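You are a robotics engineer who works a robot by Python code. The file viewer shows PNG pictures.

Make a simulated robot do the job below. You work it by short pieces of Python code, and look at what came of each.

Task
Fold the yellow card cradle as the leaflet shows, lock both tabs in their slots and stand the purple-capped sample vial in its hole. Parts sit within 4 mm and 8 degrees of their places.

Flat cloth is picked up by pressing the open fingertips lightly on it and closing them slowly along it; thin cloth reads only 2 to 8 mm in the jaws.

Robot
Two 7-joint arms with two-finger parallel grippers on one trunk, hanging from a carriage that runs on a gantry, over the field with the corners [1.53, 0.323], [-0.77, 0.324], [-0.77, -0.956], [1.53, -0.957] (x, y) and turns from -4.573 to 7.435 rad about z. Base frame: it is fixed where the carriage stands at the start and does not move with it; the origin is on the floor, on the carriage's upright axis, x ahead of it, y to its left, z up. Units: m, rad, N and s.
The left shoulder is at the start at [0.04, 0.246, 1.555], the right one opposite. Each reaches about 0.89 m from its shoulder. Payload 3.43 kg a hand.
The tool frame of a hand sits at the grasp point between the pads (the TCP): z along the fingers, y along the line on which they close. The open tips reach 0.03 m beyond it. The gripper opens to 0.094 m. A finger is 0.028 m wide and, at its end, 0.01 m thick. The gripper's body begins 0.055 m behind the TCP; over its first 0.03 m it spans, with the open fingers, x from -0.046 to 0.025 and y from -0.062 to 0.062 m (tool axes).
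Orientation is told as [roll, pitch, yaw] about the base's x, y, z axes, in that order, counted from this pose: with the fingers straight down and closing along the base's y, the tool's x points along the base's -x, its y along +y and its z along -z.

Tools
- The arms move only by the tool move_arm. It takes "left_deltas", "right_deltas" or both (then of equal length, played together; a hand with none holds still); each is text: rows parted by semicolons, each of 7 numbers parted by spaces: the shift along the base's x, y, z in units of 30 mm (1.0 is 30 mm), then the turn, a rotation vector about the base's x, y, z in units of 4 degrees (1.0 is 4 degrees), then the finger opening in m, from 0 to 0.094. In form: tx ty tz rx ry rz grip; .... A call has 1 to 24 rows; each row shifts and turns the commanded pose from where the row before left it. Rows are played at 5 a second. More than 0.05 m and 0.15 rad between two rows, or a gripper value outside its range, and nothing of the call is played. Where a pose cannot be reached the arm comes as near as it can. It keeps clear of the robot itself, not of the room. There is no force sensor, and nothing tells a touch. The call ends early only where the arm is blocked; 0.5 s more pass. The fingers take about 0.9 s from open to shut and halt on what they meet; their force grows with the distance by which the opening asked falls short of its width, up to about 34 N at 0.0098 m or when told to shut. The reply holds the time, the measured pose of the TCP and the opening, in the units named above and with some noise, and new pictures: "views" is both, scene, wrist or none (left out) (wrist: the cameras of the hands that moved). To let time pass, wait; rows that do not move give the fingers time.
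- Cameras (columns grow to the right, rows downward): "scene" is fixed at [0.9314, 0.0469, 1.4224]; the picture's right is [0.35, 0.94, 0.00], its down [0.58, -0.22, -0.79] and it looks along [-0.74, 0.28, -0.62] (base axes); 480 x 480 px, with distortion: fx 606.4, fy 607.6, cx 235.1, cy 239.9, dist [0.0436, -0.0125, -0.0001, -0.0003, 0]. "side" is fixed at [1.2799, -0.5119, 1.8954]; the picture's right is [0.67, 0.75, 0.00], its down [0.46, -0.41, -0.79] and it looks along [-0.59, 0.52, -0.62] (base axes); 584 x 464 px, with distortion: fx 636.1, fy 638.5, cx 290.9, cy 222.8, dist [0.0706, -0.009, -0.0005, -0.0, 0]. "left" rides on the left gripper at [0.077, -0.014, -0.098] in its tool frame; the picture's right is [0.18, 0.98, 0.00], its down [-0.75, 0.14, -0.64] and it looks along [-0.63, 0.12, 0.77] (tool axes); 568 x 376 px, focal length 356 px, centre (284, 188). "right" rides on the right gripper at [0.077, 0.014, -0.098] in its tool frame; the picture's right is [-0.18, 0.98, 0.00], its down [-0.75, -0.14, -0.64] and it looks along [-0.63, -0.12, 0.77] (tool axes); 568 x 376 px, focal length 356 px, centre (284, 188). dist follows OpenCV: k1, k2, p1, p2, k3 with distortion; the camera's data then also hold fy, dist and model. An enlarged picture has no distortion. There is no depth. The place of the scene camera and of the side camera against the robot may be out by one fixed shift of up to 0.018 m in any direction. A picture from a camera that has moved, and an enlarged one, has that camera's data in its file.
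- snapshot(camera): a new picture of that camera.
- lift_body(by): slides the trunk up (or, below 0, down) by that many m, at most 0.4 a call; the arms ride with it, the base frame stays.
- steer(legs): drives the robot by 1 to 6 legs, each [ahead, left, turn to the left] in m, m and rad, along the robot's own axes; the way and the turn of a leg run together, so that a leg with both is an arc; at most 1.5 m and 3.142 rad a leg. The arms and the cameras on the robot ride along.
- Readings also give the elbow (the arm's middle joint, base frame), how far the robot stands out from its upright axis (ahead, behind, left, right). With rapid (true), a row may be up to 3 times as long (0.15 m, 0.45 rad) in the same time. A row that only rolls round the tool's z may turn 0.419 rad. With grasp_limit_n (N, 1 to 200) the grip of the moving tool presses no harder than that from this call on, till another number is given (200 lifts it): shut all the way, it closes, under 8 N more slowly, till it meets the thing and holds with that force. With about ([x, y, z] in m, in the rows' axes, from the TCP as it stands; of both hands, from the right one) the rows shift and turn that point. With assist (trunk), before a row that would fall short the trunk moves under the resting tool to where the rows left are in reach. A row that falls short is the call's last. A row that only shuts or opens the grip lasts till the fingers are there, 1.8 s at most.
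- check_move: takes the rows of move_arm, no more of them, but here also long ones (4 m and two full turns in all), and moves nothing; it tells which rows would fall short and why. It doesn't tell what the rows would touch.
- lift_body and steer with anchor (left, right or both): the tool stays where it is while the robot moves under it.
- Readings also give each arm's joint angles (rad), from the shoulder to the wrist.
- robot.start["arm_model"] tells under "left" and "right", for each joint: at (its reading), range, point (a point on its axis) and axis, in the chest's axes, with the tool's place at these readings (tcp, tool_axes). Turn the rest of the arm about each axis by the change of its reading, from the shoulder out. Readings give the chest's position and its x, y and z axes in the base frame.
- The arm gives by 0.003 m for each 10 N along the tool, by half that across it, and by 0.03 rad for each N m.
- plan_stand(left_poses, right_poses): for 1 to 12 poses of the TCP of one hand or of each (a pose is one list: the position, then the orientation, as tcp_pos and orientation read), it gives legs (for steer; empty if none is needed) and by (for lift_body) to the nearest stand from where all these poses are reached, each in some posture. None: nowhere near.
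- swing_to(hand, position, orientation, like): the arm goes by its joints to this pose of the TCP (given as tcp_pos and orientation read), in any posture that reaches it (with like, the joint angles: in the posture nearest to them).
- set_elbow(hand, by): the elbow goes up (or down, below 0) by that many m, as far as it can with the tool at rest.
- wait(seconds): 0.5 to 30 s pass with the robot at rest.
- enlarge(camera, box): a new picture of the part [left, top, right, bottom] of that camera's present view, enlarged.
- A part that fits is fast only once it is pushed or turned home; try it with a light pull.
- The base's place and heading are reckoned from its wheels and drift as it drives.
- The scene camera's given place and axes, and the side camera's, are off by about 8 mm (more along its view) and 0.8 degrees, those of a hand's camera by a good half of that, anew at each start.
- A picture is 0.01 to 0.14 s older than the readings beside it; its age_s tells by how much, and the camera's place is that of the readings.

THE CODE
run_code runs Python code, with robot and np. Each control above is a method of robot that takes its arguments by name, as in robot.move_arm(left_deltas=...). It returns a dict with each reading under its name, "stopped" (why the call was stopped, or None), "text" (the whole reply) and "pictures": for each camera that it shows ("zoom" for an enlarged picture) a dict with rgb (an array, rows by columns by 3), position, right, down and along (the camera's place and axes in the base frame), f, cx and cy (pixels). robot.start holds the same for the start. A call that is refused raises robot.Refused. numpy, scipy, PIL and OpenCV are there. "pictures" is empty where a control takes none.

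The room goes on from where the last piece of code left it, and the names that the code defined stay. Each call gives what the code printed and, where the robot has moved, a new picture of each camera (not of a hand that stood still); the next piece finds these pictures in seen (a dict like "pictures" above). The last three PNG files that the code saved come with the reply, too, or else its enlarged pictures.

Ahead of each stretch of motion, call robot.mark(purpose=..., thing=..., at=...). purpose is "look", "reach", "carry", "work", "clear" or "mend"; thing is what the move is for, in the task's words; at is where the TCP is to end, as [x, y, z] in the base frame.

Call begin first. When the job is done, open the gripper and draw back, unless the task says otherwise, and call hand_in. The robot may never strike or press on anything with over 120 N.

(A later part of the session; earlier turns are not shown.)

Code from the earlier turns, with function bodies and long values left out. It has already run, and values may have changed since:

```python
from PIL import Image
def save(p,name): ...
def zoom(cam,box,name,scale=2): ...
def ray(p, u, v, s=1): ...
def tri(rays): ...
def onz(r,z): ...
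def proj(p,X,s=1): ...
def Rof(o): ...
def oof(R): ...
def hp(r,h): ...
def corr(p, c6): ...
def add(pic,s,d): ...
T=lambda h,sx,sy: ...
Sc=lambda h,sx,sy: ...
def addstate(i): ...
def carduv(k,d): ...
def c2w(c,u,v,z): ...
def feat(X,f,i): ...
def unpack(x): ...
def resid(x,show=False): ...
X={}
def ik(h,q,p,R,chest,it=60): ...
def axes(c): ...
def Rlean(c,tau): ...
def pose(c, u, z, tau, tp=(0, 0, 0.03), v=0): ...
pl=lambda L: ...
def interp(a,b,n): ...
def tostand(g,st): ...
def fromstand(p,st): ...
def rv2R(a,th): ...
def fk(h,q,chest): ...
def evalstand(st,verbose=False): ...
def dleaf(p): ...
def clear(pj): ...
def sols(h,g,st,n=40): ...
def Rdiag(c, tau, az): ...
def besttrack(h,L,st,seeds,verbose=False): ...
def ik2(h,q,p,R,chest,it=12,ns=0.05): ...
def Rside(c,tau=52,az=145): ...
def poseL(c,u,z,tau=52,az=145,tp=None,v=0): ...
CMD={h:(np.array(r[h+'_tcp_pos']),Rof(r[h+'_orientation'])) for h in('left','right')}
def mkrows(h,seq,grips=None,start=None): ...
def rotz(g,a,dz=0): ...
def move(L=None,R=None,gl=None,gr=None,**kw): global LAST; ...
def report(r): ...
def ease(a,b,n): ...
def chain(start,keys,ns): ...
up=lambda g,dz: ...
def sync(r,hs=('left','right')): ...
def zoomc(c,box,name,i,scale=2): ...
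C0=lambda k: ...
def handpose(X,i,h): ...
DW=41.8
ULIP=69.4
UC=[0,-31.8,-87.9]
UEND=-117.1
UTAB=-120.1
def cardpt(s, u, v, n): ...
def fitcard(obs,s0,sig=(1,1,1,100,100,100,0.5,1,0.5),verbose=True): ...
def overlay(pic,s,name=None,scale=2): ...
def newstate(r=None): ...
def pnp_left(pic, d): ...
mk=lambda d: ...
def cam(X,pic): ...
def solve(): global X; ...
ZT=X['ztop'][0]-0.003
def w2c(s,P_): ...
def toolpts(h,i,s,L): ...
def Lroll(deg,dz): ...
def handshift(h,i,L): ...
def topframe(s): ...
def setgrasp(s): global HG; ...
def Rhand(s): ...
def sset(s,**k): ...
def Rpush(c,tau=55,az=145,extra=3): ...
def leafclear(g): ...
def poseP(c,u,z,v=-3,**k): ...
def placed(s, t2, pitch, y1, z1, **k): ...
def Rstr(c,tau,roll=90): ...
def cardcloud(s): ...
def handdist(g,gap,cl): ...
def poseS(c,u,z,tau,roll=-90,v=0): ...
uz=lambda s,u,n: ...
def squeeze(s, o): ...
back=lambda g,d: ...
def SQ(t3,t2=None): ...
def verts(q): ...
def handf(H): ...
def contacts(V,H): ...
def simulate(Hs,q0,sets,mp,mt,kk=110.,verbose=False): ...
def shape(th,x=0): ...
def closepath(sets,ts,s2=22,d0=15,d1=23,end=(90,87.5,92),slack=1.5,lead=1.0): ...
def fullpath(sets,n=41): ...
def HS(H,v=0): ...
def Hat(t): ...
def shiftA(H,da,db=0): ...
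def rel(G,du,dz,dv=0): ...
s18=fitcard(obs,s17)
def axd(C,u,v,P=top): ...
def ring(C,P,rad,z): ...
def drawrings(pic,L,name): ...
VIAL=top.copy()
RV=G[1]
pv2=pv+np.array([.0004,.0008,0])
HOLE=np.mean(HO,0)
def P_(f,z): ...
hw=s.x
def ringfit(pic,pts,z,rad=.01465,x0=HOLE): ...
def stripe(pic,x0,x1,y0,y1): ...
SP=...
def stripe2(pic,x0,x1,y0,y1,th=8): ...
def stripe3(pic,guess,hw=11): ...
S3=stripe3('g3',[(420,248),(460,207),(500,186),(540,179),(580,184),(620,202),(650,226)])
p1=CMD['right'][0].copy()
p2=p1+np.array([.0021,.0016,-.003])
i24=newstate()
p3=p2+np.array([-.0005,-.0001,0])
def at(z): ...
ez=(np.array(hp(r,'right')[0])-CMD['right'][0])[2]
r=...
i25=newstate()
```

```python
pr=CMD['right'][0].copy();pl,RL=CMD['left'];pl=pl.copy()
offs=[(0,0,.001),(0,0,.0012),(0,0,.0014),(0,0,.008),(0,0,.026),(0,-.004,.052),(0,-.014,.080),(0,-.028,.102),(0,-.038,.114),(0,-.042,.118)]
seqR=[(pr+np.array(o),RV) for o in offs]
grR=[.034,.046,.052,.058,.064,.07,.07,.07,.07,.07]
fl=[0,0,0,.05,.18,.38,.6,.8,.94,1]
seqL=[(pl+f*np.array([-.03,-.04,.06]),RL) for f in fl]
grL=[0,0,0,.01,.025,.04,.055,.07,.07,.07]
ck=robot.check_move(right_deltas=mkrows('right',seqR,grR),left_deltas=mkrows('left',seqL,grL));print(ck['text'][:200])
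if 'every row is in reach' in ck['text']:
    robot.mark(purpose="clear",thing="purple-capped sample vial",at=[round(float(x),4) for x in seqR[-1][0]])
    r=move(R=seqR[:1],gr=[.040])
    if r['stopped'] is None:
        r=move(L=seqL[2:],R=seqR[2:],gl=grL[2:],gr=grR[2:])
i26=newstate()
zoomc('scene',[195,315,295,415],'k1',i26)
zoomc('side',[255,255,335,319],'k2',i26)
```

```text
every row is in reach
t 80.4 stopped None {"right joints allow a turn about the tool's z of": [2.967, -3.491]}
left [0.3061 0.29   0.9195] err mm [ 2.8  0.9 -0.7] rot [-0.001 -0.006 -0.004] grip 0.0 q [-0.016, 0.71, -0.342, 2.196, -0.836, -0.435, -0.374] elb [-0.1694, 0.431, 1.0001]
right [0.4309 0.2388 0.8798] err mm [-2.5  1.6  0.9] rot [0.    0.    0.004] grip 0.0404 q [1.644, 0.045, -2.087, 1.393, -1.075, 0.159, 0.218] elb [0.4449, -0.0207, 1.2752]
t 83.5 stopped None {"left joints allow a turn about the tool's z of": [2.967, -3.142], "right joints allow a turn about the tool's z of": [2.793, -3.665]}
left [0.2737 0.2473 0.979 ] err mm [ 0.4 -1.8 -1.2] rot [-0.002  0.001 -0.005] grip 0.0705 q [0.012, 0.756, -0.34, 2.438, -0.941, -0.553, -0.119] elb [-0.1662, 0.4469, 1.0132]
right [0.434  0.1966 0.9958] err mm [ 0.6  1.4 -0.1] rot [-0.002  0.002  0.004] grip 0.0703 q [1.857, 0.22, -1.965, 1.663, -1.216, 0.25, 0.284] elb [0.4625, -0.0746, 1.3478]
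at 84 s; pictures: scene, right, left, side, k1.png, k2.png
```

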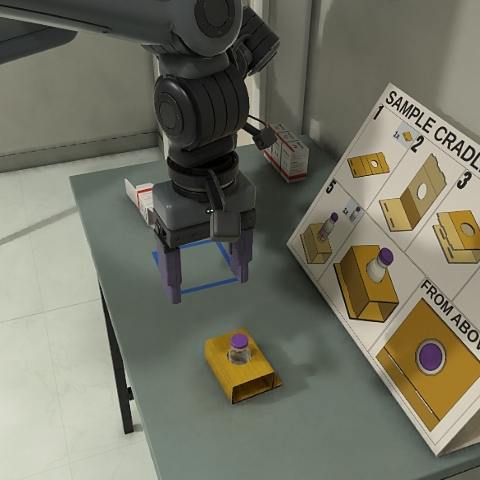

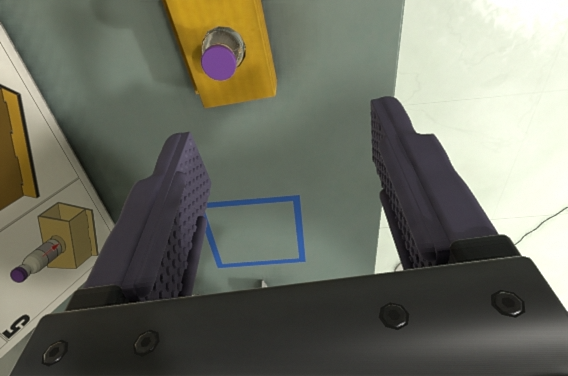

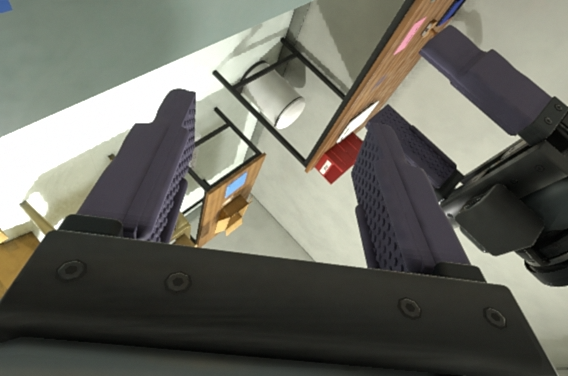

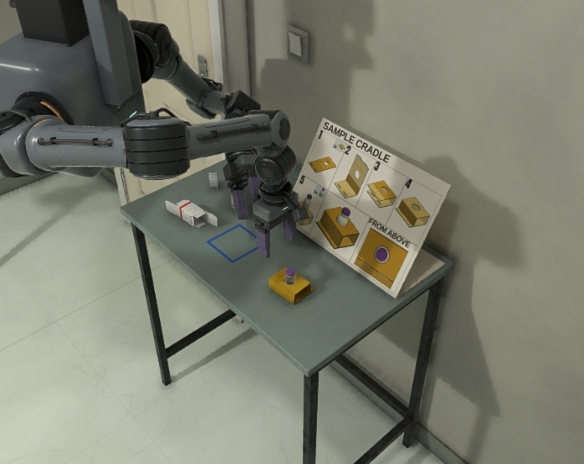

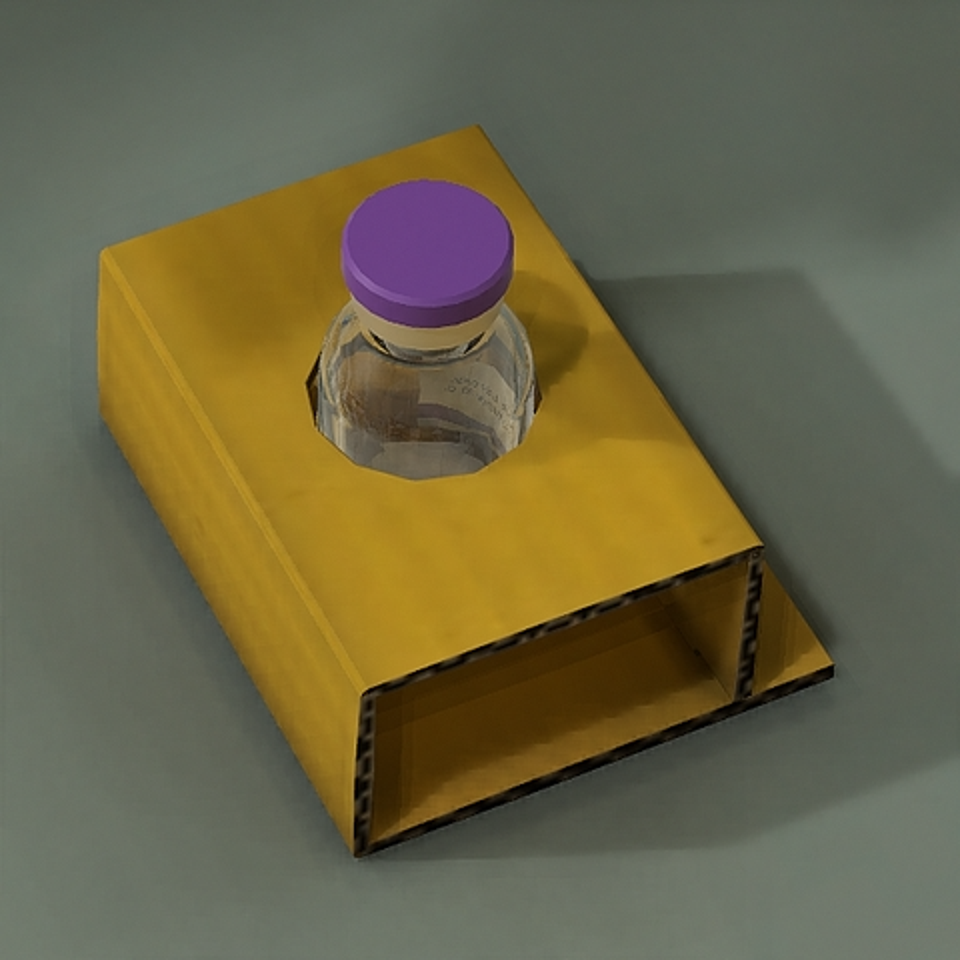

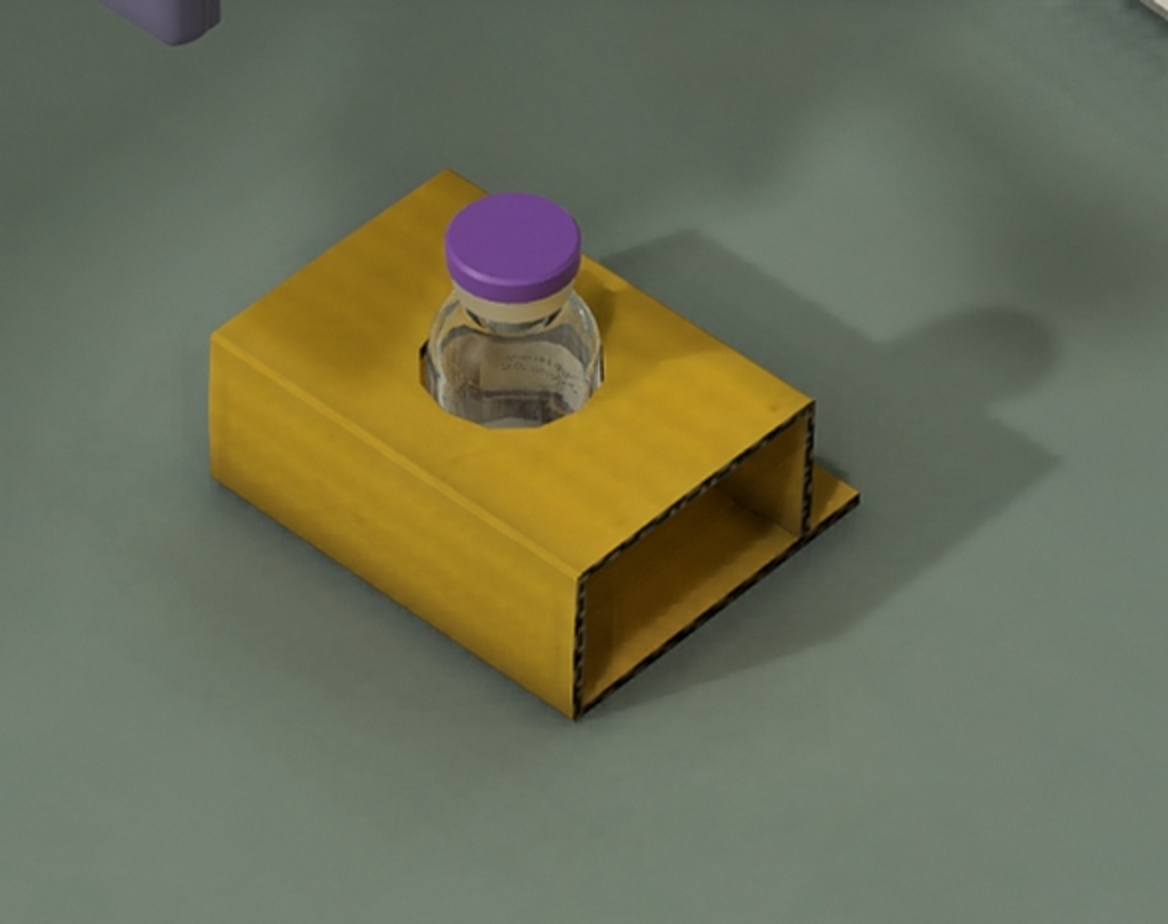

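```python
obs=[('k1',(ULIP,DW,1),(834,665)),('k1',(ULIP,DW,-1),(833,678)),('k1',(UEND,DW,1),(735,703)),('k1',(UEND,DW,-1),(752,697)),
('k1',(UC[2]+.01,DW,-1),(756,547)),('k1',(UC[1]-.01,DW,-1),(370,689)),('k1',(0,DW,-1),(362,857)),('k1',(UC[1]-.01,-DW,-1),(108,248)),('k1',(UC[2]+.01,-DW,-1),(474,125)),
('k2',(ULIP,DW,1),(859,493)),('k2',(UEND,DW,1),(801,538)),('k2',(UC[2]+.01,DW,-1),(810,402)),('k2',(UC[1]-.01,DW,-1),(582,575)),('k2',(0,DW,-1),(578,719)),('k2',(UC[1]-.01,-DW,-1),(216,332)),('k2',(UC[2]+.01,-DW,-1),(445,169))]
sF=fitcard(obs,s18)
print('tab',w2c(sF,cardpt(sF,UTAB,20,0)),'shoulder gap',(cardpt(sF,UEND,0,0)-cardpt(sF,55.7,0,1))[2]*1e3)
ct,e=tri([ray(cam(X,'k1'),428,239,2),ray(cam(X,'k2'),513,237,2)]);print('cap top',ct,'rise over start mm',(ct[2]-VIAL[2])*1e3,'off hole mm',(ct[:2]-HOLE)*1e3)
zoomc('side',[290,110,460,300],'k3',i26)
zoomc('right',[150,0,330,130],'k4',i26)
```

```text
card [ 0.4333  0.2088  0.0848 90.5441 90.7911 89.6807  0.332  -0.3287 -0.5475] 
  +- [0.0005 0.0004 0.0041 0.8748 0.8116 0.9947 0.4616 0.4499 0.3317]
  res [[0, -1], [-1, 0], [-1, 0], [2, -1], [1, 0], [-3, 0], [3, 4], [-2, -3], [0, -1], [0, 0], [-1, 2], [1, 1], [0, -1], [2, 5], [0, -2], [1, 0]]
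tab [55.8173 19.9964 -0.1407] shoulder gap -0.20311264667671747
cap top [0.431  0.2374 0.8626] rise over start mm 2.791604001875392 off hole mm [-0.3206  0.7342]
at 84 s; pictures: k3.png, k4.png
```

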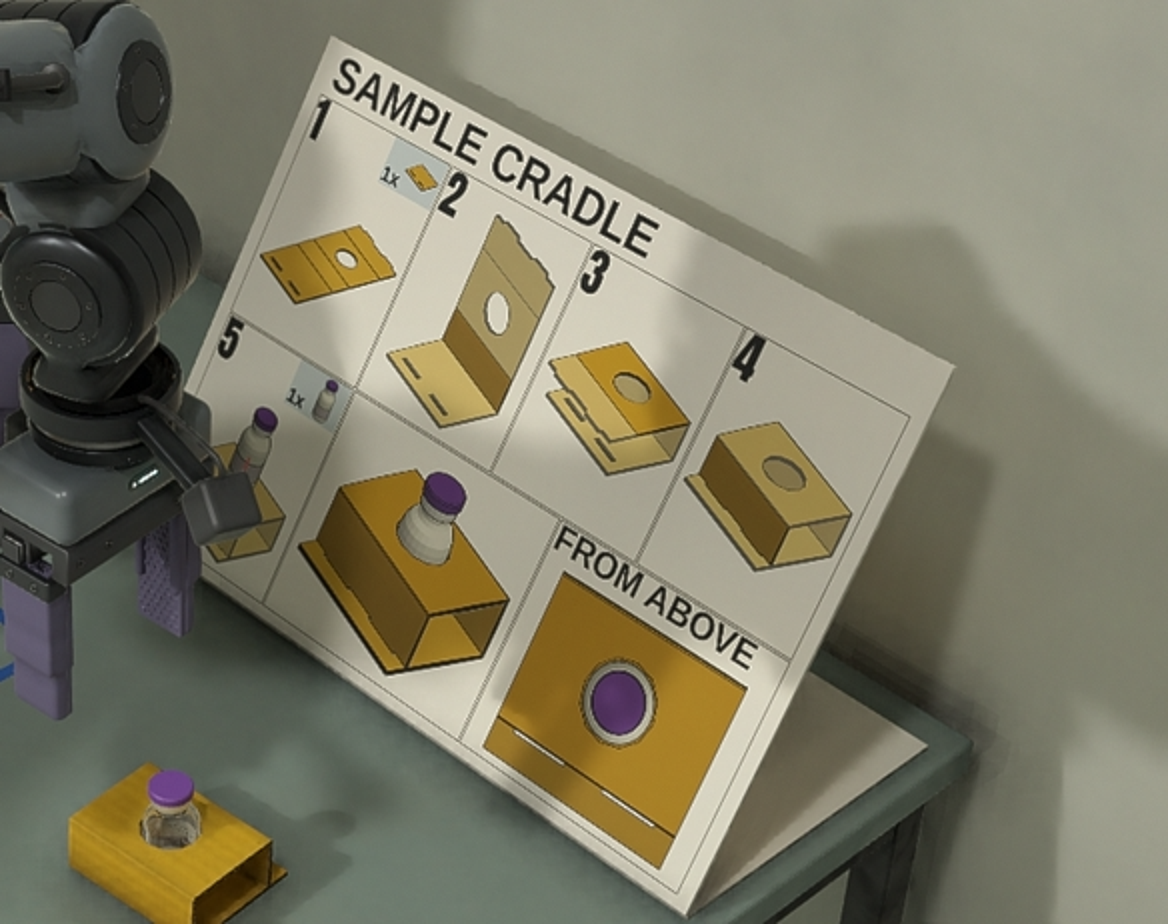

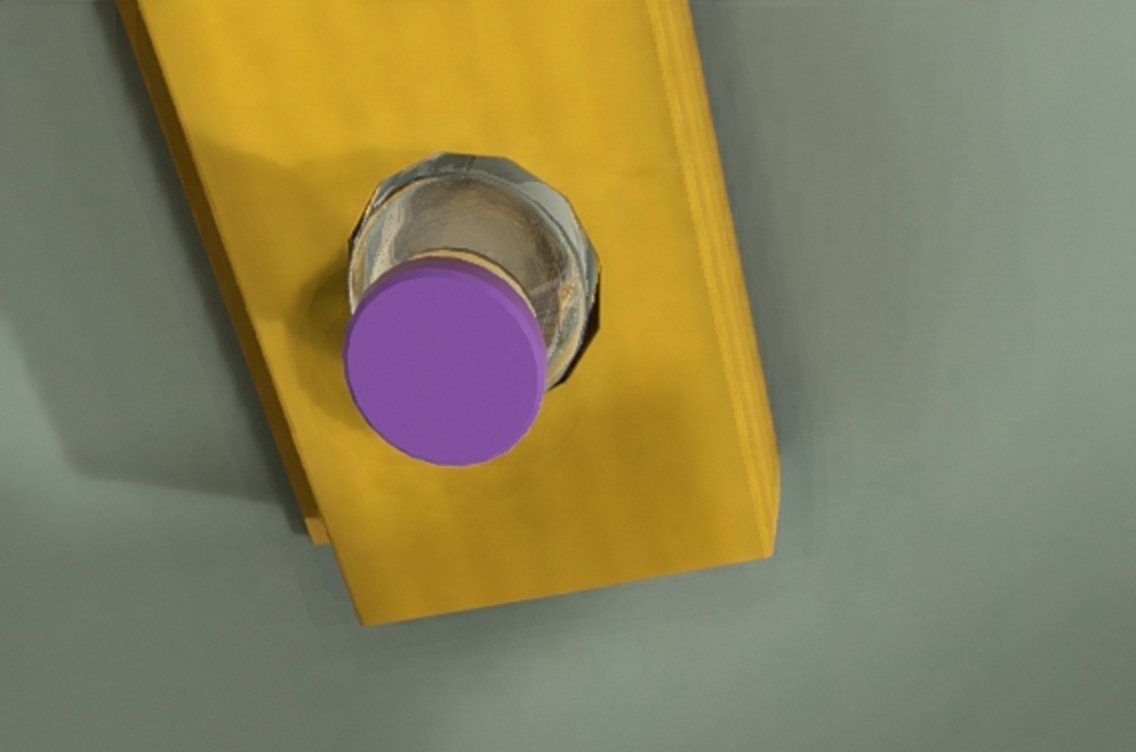

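Request:
hand_in()

```text
Handed in.
```

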